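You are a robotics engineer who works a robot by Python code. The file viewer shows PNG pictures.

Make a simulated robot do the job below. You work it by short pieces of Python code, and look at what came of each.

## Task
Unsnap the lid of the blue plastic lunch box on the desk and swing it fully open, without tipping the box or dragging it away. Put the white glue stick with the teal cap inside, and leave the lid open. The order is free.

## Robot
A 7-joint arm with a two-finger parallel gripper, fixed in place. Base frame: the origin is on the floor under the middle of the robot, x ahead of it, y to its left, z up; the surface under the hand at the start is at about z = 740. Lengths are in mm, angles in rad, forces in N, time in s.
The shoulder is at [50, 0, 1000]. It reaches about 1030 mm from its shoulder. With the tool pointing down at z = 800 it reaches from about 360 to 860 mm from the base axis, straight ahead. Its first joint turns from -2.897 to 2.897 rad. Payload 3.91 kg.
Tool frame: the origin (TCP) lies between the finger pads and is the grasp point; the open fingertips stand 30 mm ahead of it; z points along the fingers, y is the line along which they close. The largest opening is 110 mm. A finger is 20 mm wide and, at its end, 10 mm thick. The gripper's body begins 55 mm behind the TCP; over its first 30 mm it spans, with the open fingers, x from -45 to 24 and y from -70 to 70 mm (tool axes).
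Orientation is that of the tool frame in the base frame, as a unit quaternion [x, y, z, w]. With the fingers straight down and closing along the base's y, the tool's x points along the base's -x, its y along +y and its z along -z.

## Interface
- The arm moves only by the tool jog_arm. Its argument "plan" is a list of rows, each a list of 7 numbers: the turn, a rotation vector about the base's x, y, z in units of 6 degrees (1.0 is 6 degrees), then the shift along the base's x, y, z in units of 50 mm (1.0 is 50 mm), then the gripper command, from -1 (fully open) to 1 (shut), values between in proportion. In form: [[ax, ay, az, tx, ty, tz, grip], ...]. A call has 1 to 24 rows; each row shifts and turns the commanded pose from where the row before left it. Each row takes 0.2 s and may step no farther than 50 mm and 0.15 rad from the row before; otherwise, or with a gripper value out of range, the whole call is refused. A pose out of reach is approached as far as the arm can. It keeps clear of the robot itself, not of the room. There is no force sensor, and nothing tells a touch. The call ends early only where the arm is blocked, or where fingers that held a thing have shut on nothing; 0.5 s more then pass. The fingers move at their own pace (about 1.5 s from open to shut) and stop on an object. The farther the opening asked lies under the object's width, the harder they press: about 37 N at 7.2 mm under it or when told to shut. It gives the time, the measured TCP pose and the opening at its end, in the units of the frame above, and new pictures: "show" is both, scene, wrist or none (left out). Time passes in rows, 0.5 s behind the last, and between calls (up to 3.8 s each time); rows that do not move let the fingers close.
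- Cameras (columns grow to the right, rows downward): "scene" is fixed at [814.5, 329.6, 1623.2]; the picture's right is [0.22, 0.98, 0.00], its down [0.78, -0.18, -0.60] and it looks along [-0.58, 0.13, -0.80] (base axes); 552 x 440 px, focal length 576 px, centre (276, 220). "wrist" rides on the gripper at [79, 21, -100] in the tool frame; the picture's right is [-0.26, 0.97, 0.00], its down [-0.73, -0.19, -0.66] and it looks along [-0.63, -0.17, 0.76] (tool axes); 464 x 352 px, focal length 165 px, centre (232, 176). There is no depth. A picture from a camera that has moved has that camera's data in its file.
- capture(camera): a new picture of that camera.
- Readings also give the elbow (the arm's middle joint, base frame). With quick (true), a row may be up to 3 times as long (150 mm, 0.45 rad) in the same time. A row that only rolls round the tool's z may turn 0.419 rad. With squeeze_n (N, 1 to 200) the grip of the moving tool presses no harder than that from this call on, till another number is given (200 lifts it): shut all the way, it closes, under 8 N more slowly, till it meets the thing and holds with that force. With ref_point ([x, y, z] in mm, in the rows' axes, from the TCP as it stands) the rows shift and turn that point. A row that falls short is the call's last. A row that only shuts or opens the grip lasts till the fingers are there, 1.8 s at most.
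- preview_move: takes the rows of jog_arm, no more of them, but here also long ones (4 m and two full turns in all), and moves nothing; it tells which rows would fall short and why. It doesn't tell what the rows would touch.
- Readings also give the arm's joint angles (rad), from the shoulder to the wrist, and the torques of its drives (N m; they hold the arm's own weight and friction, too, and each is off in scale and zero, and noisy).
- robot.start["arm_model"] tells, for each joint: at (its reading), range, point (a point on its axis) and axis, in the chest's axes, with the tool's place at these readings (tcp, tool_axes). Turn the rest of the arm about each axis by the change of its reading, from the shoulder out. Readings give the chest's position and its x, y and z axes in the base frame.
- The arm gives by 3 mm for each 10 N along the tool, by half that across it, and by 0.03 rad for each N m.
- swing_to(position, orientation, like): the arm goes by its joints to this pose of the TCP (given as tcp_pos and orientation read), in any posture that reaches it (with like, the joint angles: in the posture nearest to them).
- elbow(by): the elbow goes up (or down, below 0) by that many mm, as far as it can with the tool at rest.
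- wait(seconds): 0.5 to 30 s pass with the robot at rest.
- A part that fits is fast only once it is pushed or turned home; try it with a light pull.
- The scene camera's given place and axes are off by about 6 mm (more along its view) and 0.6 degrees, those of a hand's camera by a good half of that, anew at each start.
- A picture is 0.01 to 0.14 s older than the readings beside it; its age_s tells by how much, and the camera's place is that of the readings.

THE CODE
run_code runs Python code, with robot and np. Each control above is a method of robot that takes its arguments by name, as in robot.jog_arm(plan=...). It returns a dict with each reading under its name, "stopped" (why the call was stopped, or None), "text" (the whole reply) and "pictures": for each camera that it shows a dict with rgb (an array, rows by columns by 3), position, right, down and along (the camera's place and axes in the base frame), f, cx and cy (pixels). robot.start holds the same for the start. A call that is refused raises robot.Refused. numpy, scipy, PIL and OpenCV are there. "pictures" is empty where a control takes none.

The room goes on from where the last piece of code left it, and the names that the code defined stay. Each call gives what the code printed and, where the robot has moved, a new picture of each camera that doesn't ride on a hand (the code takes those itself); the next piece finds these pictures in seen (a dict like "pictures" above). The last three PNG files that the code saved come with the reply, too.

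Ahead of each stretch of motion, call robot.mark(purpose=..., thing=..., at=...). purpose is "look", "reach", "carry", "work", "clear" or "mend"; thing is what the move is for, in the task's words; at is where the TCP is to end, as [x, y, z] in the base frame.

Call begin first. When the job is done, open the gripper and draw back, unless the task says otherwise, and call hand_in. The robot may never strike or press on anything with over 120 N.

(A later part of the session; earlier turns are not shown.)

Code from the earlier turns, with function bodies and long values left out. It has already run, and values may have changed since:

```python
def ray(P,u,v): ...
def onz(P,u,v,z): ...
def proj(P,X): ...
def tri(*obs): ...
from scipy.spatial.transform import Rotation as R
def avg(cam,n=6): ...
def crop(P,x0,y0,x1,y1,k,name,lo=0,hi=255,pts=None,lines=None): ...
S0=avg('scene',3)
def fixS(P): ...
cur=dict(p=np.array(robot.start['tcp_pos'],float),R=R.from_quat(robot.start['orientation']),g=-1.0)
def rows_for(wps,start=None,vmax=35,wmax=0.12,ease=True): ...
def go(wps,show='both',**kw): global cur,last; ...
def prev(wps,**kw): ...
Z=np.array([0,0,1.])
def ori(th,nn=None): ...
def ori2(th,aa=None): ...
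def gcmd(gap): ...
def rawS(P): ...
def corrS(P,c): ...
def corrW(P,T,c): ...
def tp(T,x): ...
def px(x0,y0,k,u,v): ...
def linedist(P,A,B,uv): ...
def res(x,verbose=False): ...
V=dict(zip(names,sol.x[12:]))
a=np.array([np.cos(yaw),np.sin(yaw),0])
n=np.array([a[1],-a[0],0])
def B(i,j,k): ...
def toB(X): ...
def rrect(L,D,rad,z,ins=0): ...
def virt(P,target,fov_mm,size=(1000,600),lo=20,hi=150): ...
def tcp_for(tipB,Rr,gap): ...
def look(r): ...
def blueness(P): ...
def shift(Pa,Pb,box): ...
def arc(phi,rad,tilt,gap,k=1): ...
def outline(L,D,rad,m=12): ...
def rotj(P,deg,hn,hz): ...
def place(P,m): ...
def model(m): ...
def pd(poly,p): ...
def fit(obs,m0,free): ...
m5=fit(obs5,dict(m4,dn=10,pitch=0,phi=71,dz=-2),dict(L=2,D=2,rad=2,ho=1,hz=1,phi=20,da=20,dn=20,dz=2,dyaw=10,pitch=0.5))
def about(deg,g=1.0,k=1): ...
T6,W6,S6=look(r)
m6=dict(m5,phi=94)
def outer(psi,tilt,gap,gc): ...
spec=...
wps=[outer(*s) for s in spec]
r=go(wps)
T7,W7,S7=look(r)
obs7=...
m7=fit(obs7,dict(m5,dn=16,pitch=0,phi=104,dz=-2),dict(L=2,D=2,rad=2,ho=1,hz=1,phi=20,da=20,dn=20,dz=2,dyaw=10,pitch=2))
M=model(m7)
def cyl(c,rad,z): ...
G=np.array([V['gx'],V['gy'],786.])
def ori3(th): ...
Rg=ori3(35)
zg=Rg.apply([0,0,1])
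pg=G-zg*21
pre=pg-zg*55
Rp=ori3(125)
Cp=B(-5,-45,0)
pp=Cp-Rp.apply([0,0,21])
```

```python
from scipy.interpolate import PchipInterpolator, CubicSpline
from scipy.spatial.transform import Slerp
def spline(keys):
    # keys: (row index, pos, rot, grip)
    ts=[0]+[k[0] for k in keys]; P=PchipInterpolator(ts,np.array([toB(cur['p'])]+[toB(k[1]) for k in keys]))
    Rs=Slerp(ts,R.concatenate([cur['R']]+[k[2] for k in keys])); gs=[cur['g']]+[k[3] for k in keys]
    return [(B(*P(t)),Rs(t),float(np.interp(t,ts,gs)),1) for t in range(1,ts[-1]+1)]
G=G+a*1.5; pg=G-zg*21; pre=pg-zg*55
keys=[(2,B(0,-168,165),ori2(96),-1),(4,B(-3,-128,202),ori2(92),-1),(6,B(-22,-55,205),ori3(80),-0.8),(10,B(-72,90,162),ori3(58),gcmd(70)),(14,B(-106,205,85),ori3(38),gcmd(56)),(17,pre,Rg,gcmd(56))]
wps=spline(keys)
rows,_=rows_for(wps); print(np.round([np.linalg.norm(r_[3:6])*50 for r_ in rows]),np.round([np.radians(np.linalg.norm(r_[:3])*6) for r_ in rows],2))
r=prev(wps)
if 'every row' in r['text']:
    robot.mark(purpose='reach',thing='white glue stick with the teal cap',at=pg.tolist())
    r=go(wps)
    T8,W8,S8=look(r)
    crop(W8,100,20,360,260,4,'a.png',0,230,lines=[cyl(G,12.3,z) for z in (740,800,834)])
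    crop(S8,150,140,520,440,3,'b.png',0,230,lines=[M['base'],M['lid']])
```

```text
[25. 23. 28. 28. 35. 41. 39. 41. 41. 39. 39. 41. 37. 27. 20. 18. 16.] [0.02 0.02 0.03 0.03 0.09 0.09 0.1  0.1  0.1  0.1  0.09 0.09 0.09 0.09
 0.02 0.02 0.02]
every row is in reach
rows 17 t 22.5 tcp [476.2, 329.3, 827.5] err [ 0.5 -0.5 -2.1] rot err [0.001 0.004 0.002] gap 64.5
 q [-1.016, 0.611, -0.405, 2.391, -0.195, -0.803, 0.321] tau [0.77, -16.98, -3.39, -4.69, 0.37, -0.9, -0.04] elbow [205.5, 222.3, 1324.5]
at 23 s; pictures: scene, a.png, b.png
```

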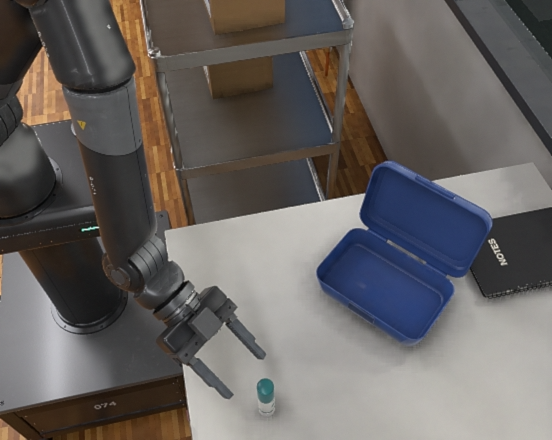

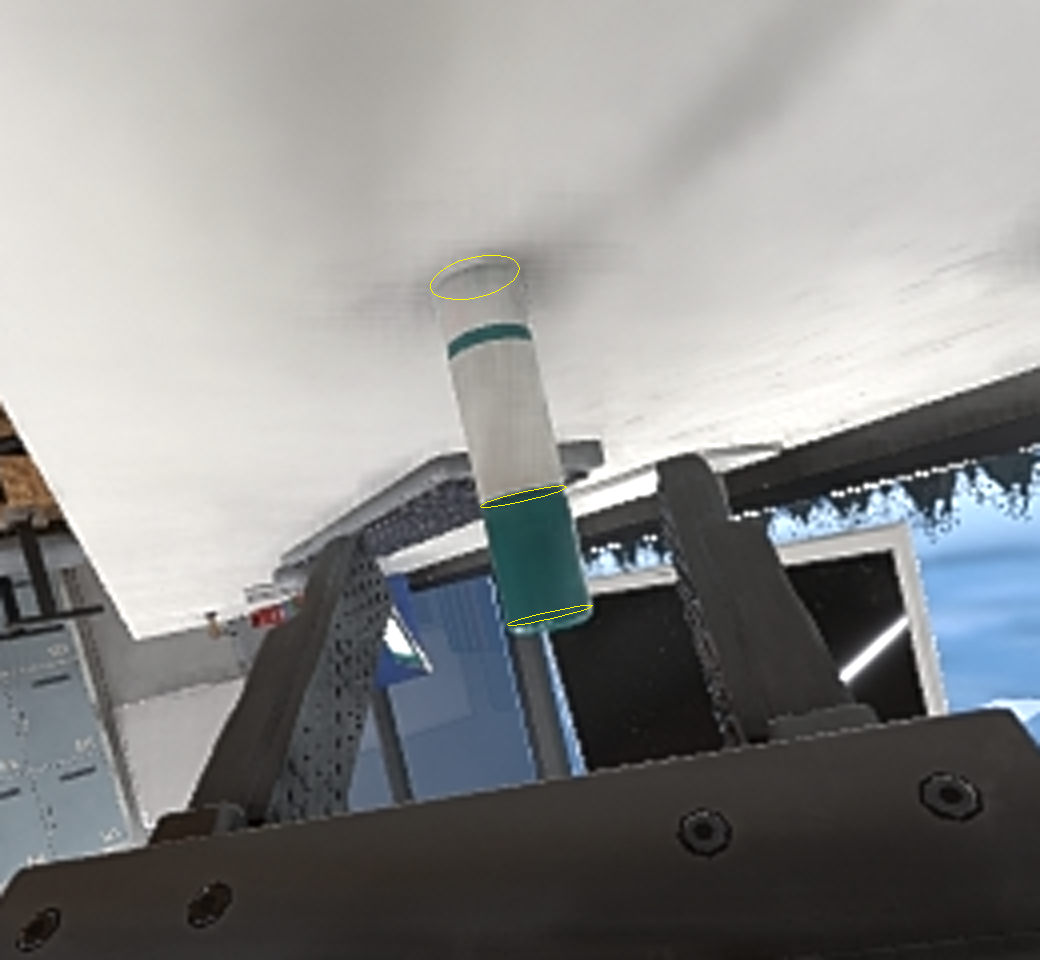

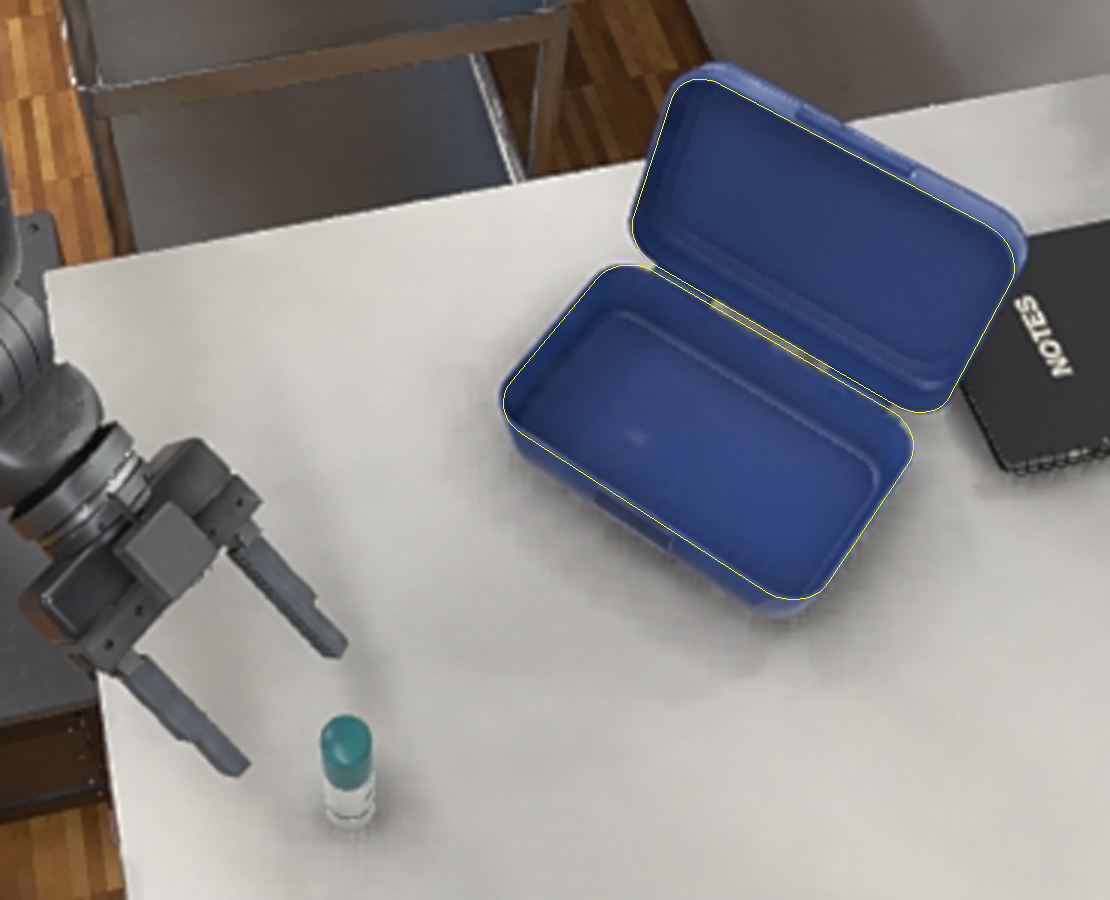

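```python
pg=pg+Z*2
p=cur['p'].copy()
robot.mark(purpose='reach',thing='white glue stick with the teal cap',at=pg.tolist())
r=go([(p+(pg-p)*f,Rg,gcmd(54),1) for f in (0.25,0.58,0.85,1.0)]+[(pg,Rg,1.0,1)],squeeze_n=20)
T9,W9,S9=look(r)
crop(W9,130,40,330,260,5,'a.png',0,230,lines=[cyl(G,12.3,z) for z in (740,800,834)])
crop(S9,170,300,330,440,6,'b.png',0,230,lines=[cyl(G,12.3,z) for z in (740,834)])
```

```text
rows 5 t 25.6 tcp [511.0, 357.9, 800.3] err [ 0.4 -0.5  0.3] rot err [ 0.     0.004 -0.001] gap 23.4
 q [-1.002, 0.724, -0.394, 2.253, -0.195, -0.777, 0.361] tau [-0.57, -17.96, -4.36, -4.52, 0.26, -0.76, -0.03] elbow [224.8, 247.7, 1288.2]
at 26 s; pictures: scene, a.png, b.png
```

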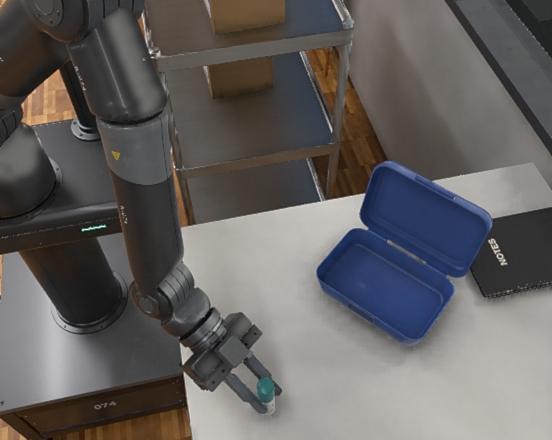

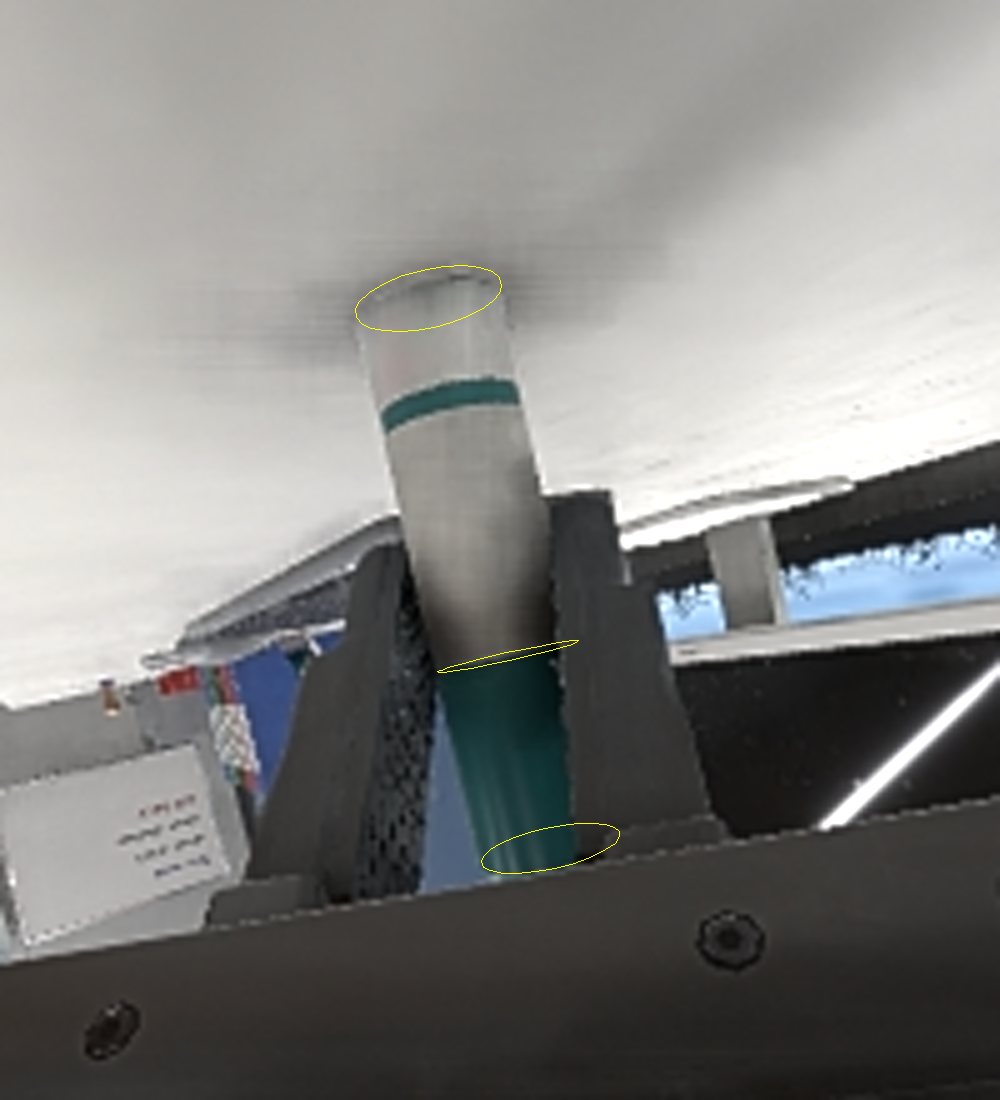

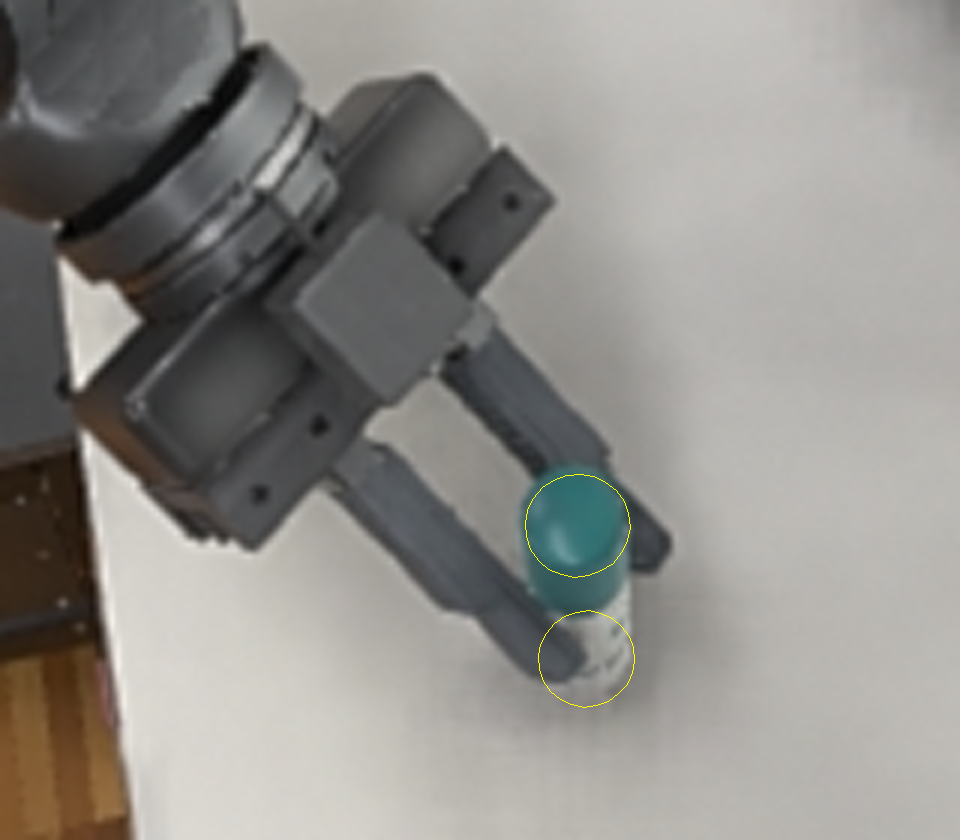

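```python
def gk(t,pB,th):
    Rr=ori3(th); return (t,B(*pB)-Rr.apply([0,0,21]),Rr,1.0)
keys=[gk(2,(-29,226,24),37),gk(4,(-27,195,52),51),gk(8,(-17,90,72),83),gk(12,(-7,-15,58),115),gk(14,(-5,-41,30),125),gk(16,(-5,-44,-4),125),gk(18,(-5,-44,-22),125),gk(20,(-5,-44,-27.5),125)]
wps=spline(keys)
rows,_=rows_for(wps); print(np.round([np.linalg.norm(r_[3:6])*50 for r_ in rows]),np.round([np.radians(np.linalg.norm(r_[:3])*6) for r_ in rows],2))
r=prev(wps)
if 'every row' in r['text']:
    robot.mark(purpose='carry',thing='white glue stick into the lunch box',at=wps[-1][0].tolist())
    r=go(wps)
    T10,W10,S10=look(r)
    crop(W10,60,20,400,280,3,'a.png',0,200,lines=[M['base']])
    crop(S10,300,150,520,400,4,'b.png',0,200,lines=[M['base'],M['lid']])
    print('tip low corner',tp(T10,[-9.5,0,30]))
```

```text
[11. 13. 21. 25. 24. 28. 30. 28. 29. 30. 28. 22. 21. 20. 18. 16. 11.  7.
  4.  2.] [0.02 0.02 0.12 0.12 0.14 0.14 0.14 0.14 0.14 0.14 0.14 0.14 0.09 0.09
 0.   0.   0.   0.   0.   0.  ]
every row is in reach
rows 20 t 30.0 tcp [379.3, 606.9, 777.4] err [1.2 2.3 0.7] rot err [-0.001 -0.003 -0.002] gap 23.4
 q [-0.915, 1.335, 0.33, 0.66, -0.096, 1.74, 0.417] tau [0.46, -31.41, 1.38, -10.4, 0.33, 0.65, -0.01] elbow [294.4, 338.9, 1065.1]
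tip low corner [372.1   600.906 747.359]
at 30 s; pictures: scene, a.png, b.png
```

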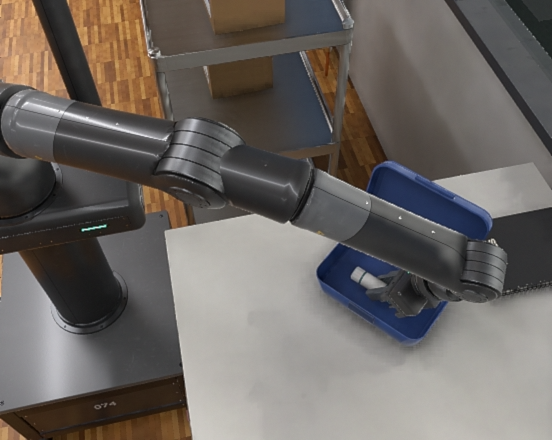

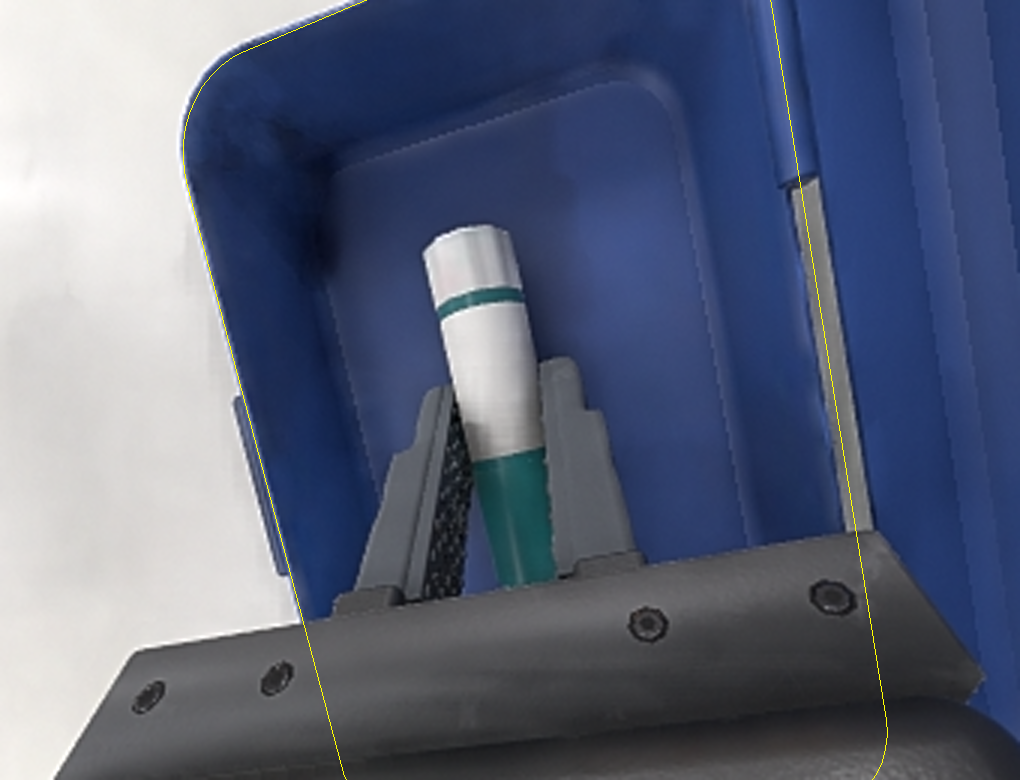

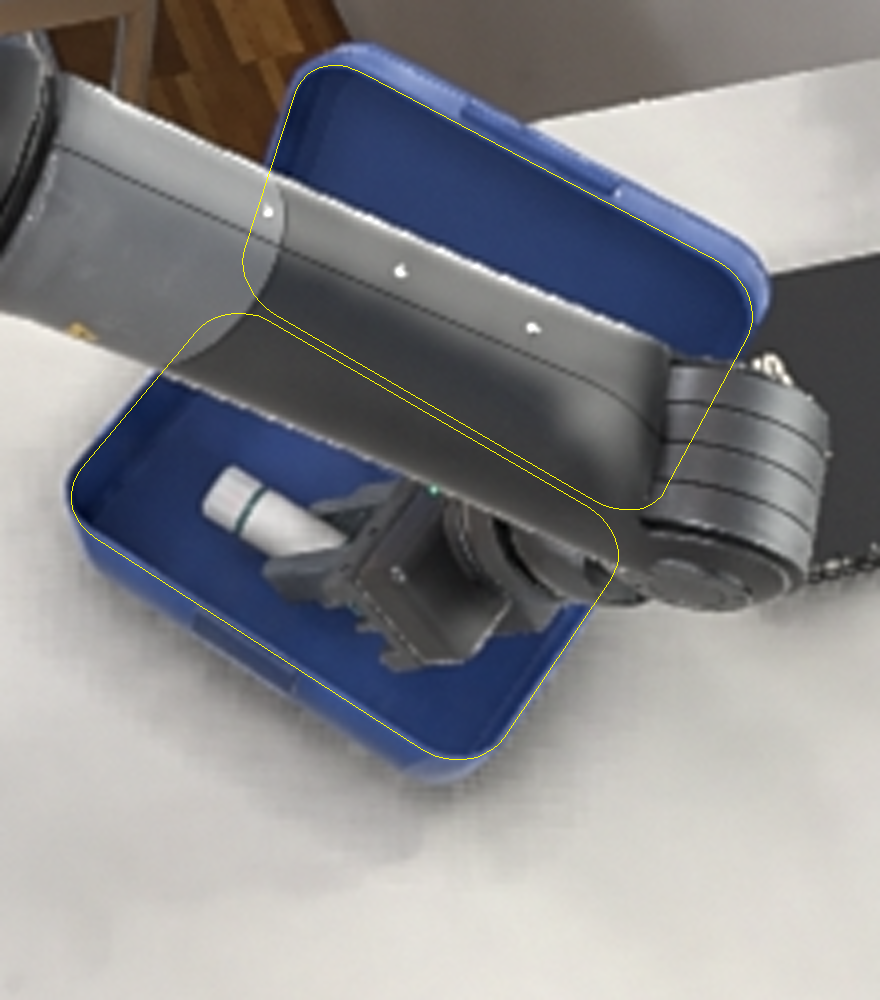

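```python
g=gcmd(42); b0=toB(cur['p'])
end=B(-50,85,200)
robot.mark(purpose='clear',thing='white glue stick in the lunch box',at=end.tolist())
first=(cur['p'].copy(),None,g,1)
cur['g']=g
keys=[(1,B(*(b0+[1,0,12])),ori3(125),g),(3,B(*(b0+[2,4,68])),ori3(121),g),(6,B(-20,25,155),ori3(103),g),(9,end,ori3(90),g)]
wps=[first]+spline(keys)
r=prev(wps)
if 'every row' in r['text']:
    r=go(wps)
    T11,W11,S11=look(r)
    crop(W11,150,0,464,260,3,'a.png',0,220)
    crop(S11,290,140,552,370,4,'b.png',0,200,lines=[rrect(204,136,24,0),M['lid']])
    print(shift(S8,S11,(310,250,335,290)),shift(S8,S11,(465,195,498,230)),shift(S0,S11,(490,280,540,305)))
```

```text
every row is in reach
rows 10 t 32.9 tcp [415.9, 467.1, 985.7] err [ 0.1 -1.5 -1.3] rot err [ 0.001 -0.002 -0.002] gap 41.6
 q [-0.679, 0.49, 0.307, 1.616, -0.168, 1.059, 0.349] tau [0.02, -20.0, 0.97, -10.97, 0.02, 0.1, 0.01] elbow [222.1, 156.4, 1351.3]
(array([1.096, 0.8  ], dtype=float32), 0.7898244960623254) (array([ 0.023, -0.004], dtype=float32), 0.9998830488917843) (array([ 0.02 , -0.068], dtype=float32), 0.9989429245112472)
at 33 s; pictures: scene, a.png, b.png
```

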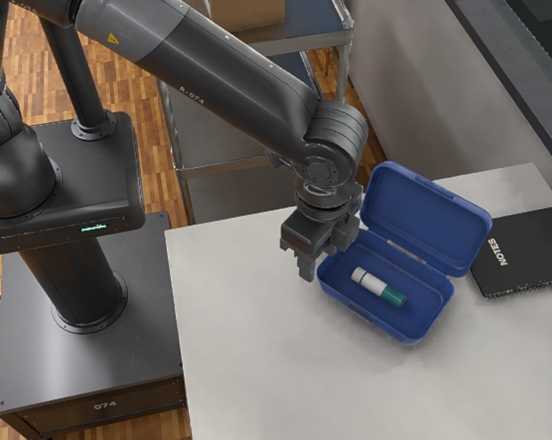

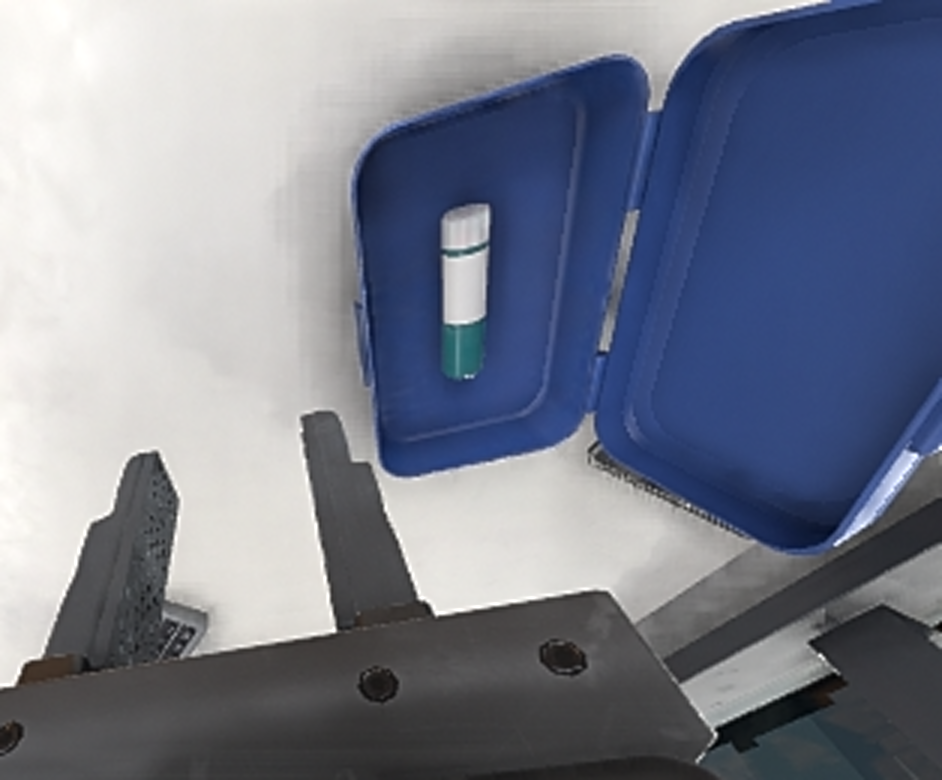

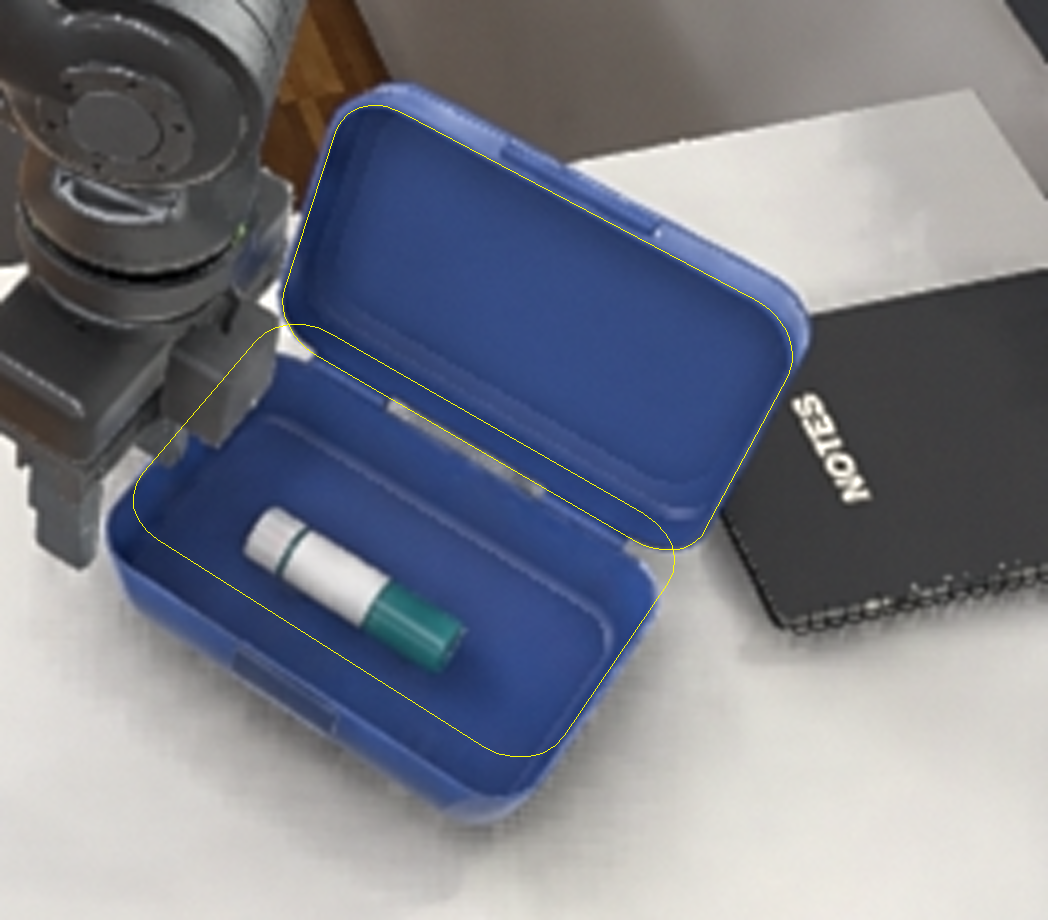

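Request:
hand_in()

```text
Handed in.
```

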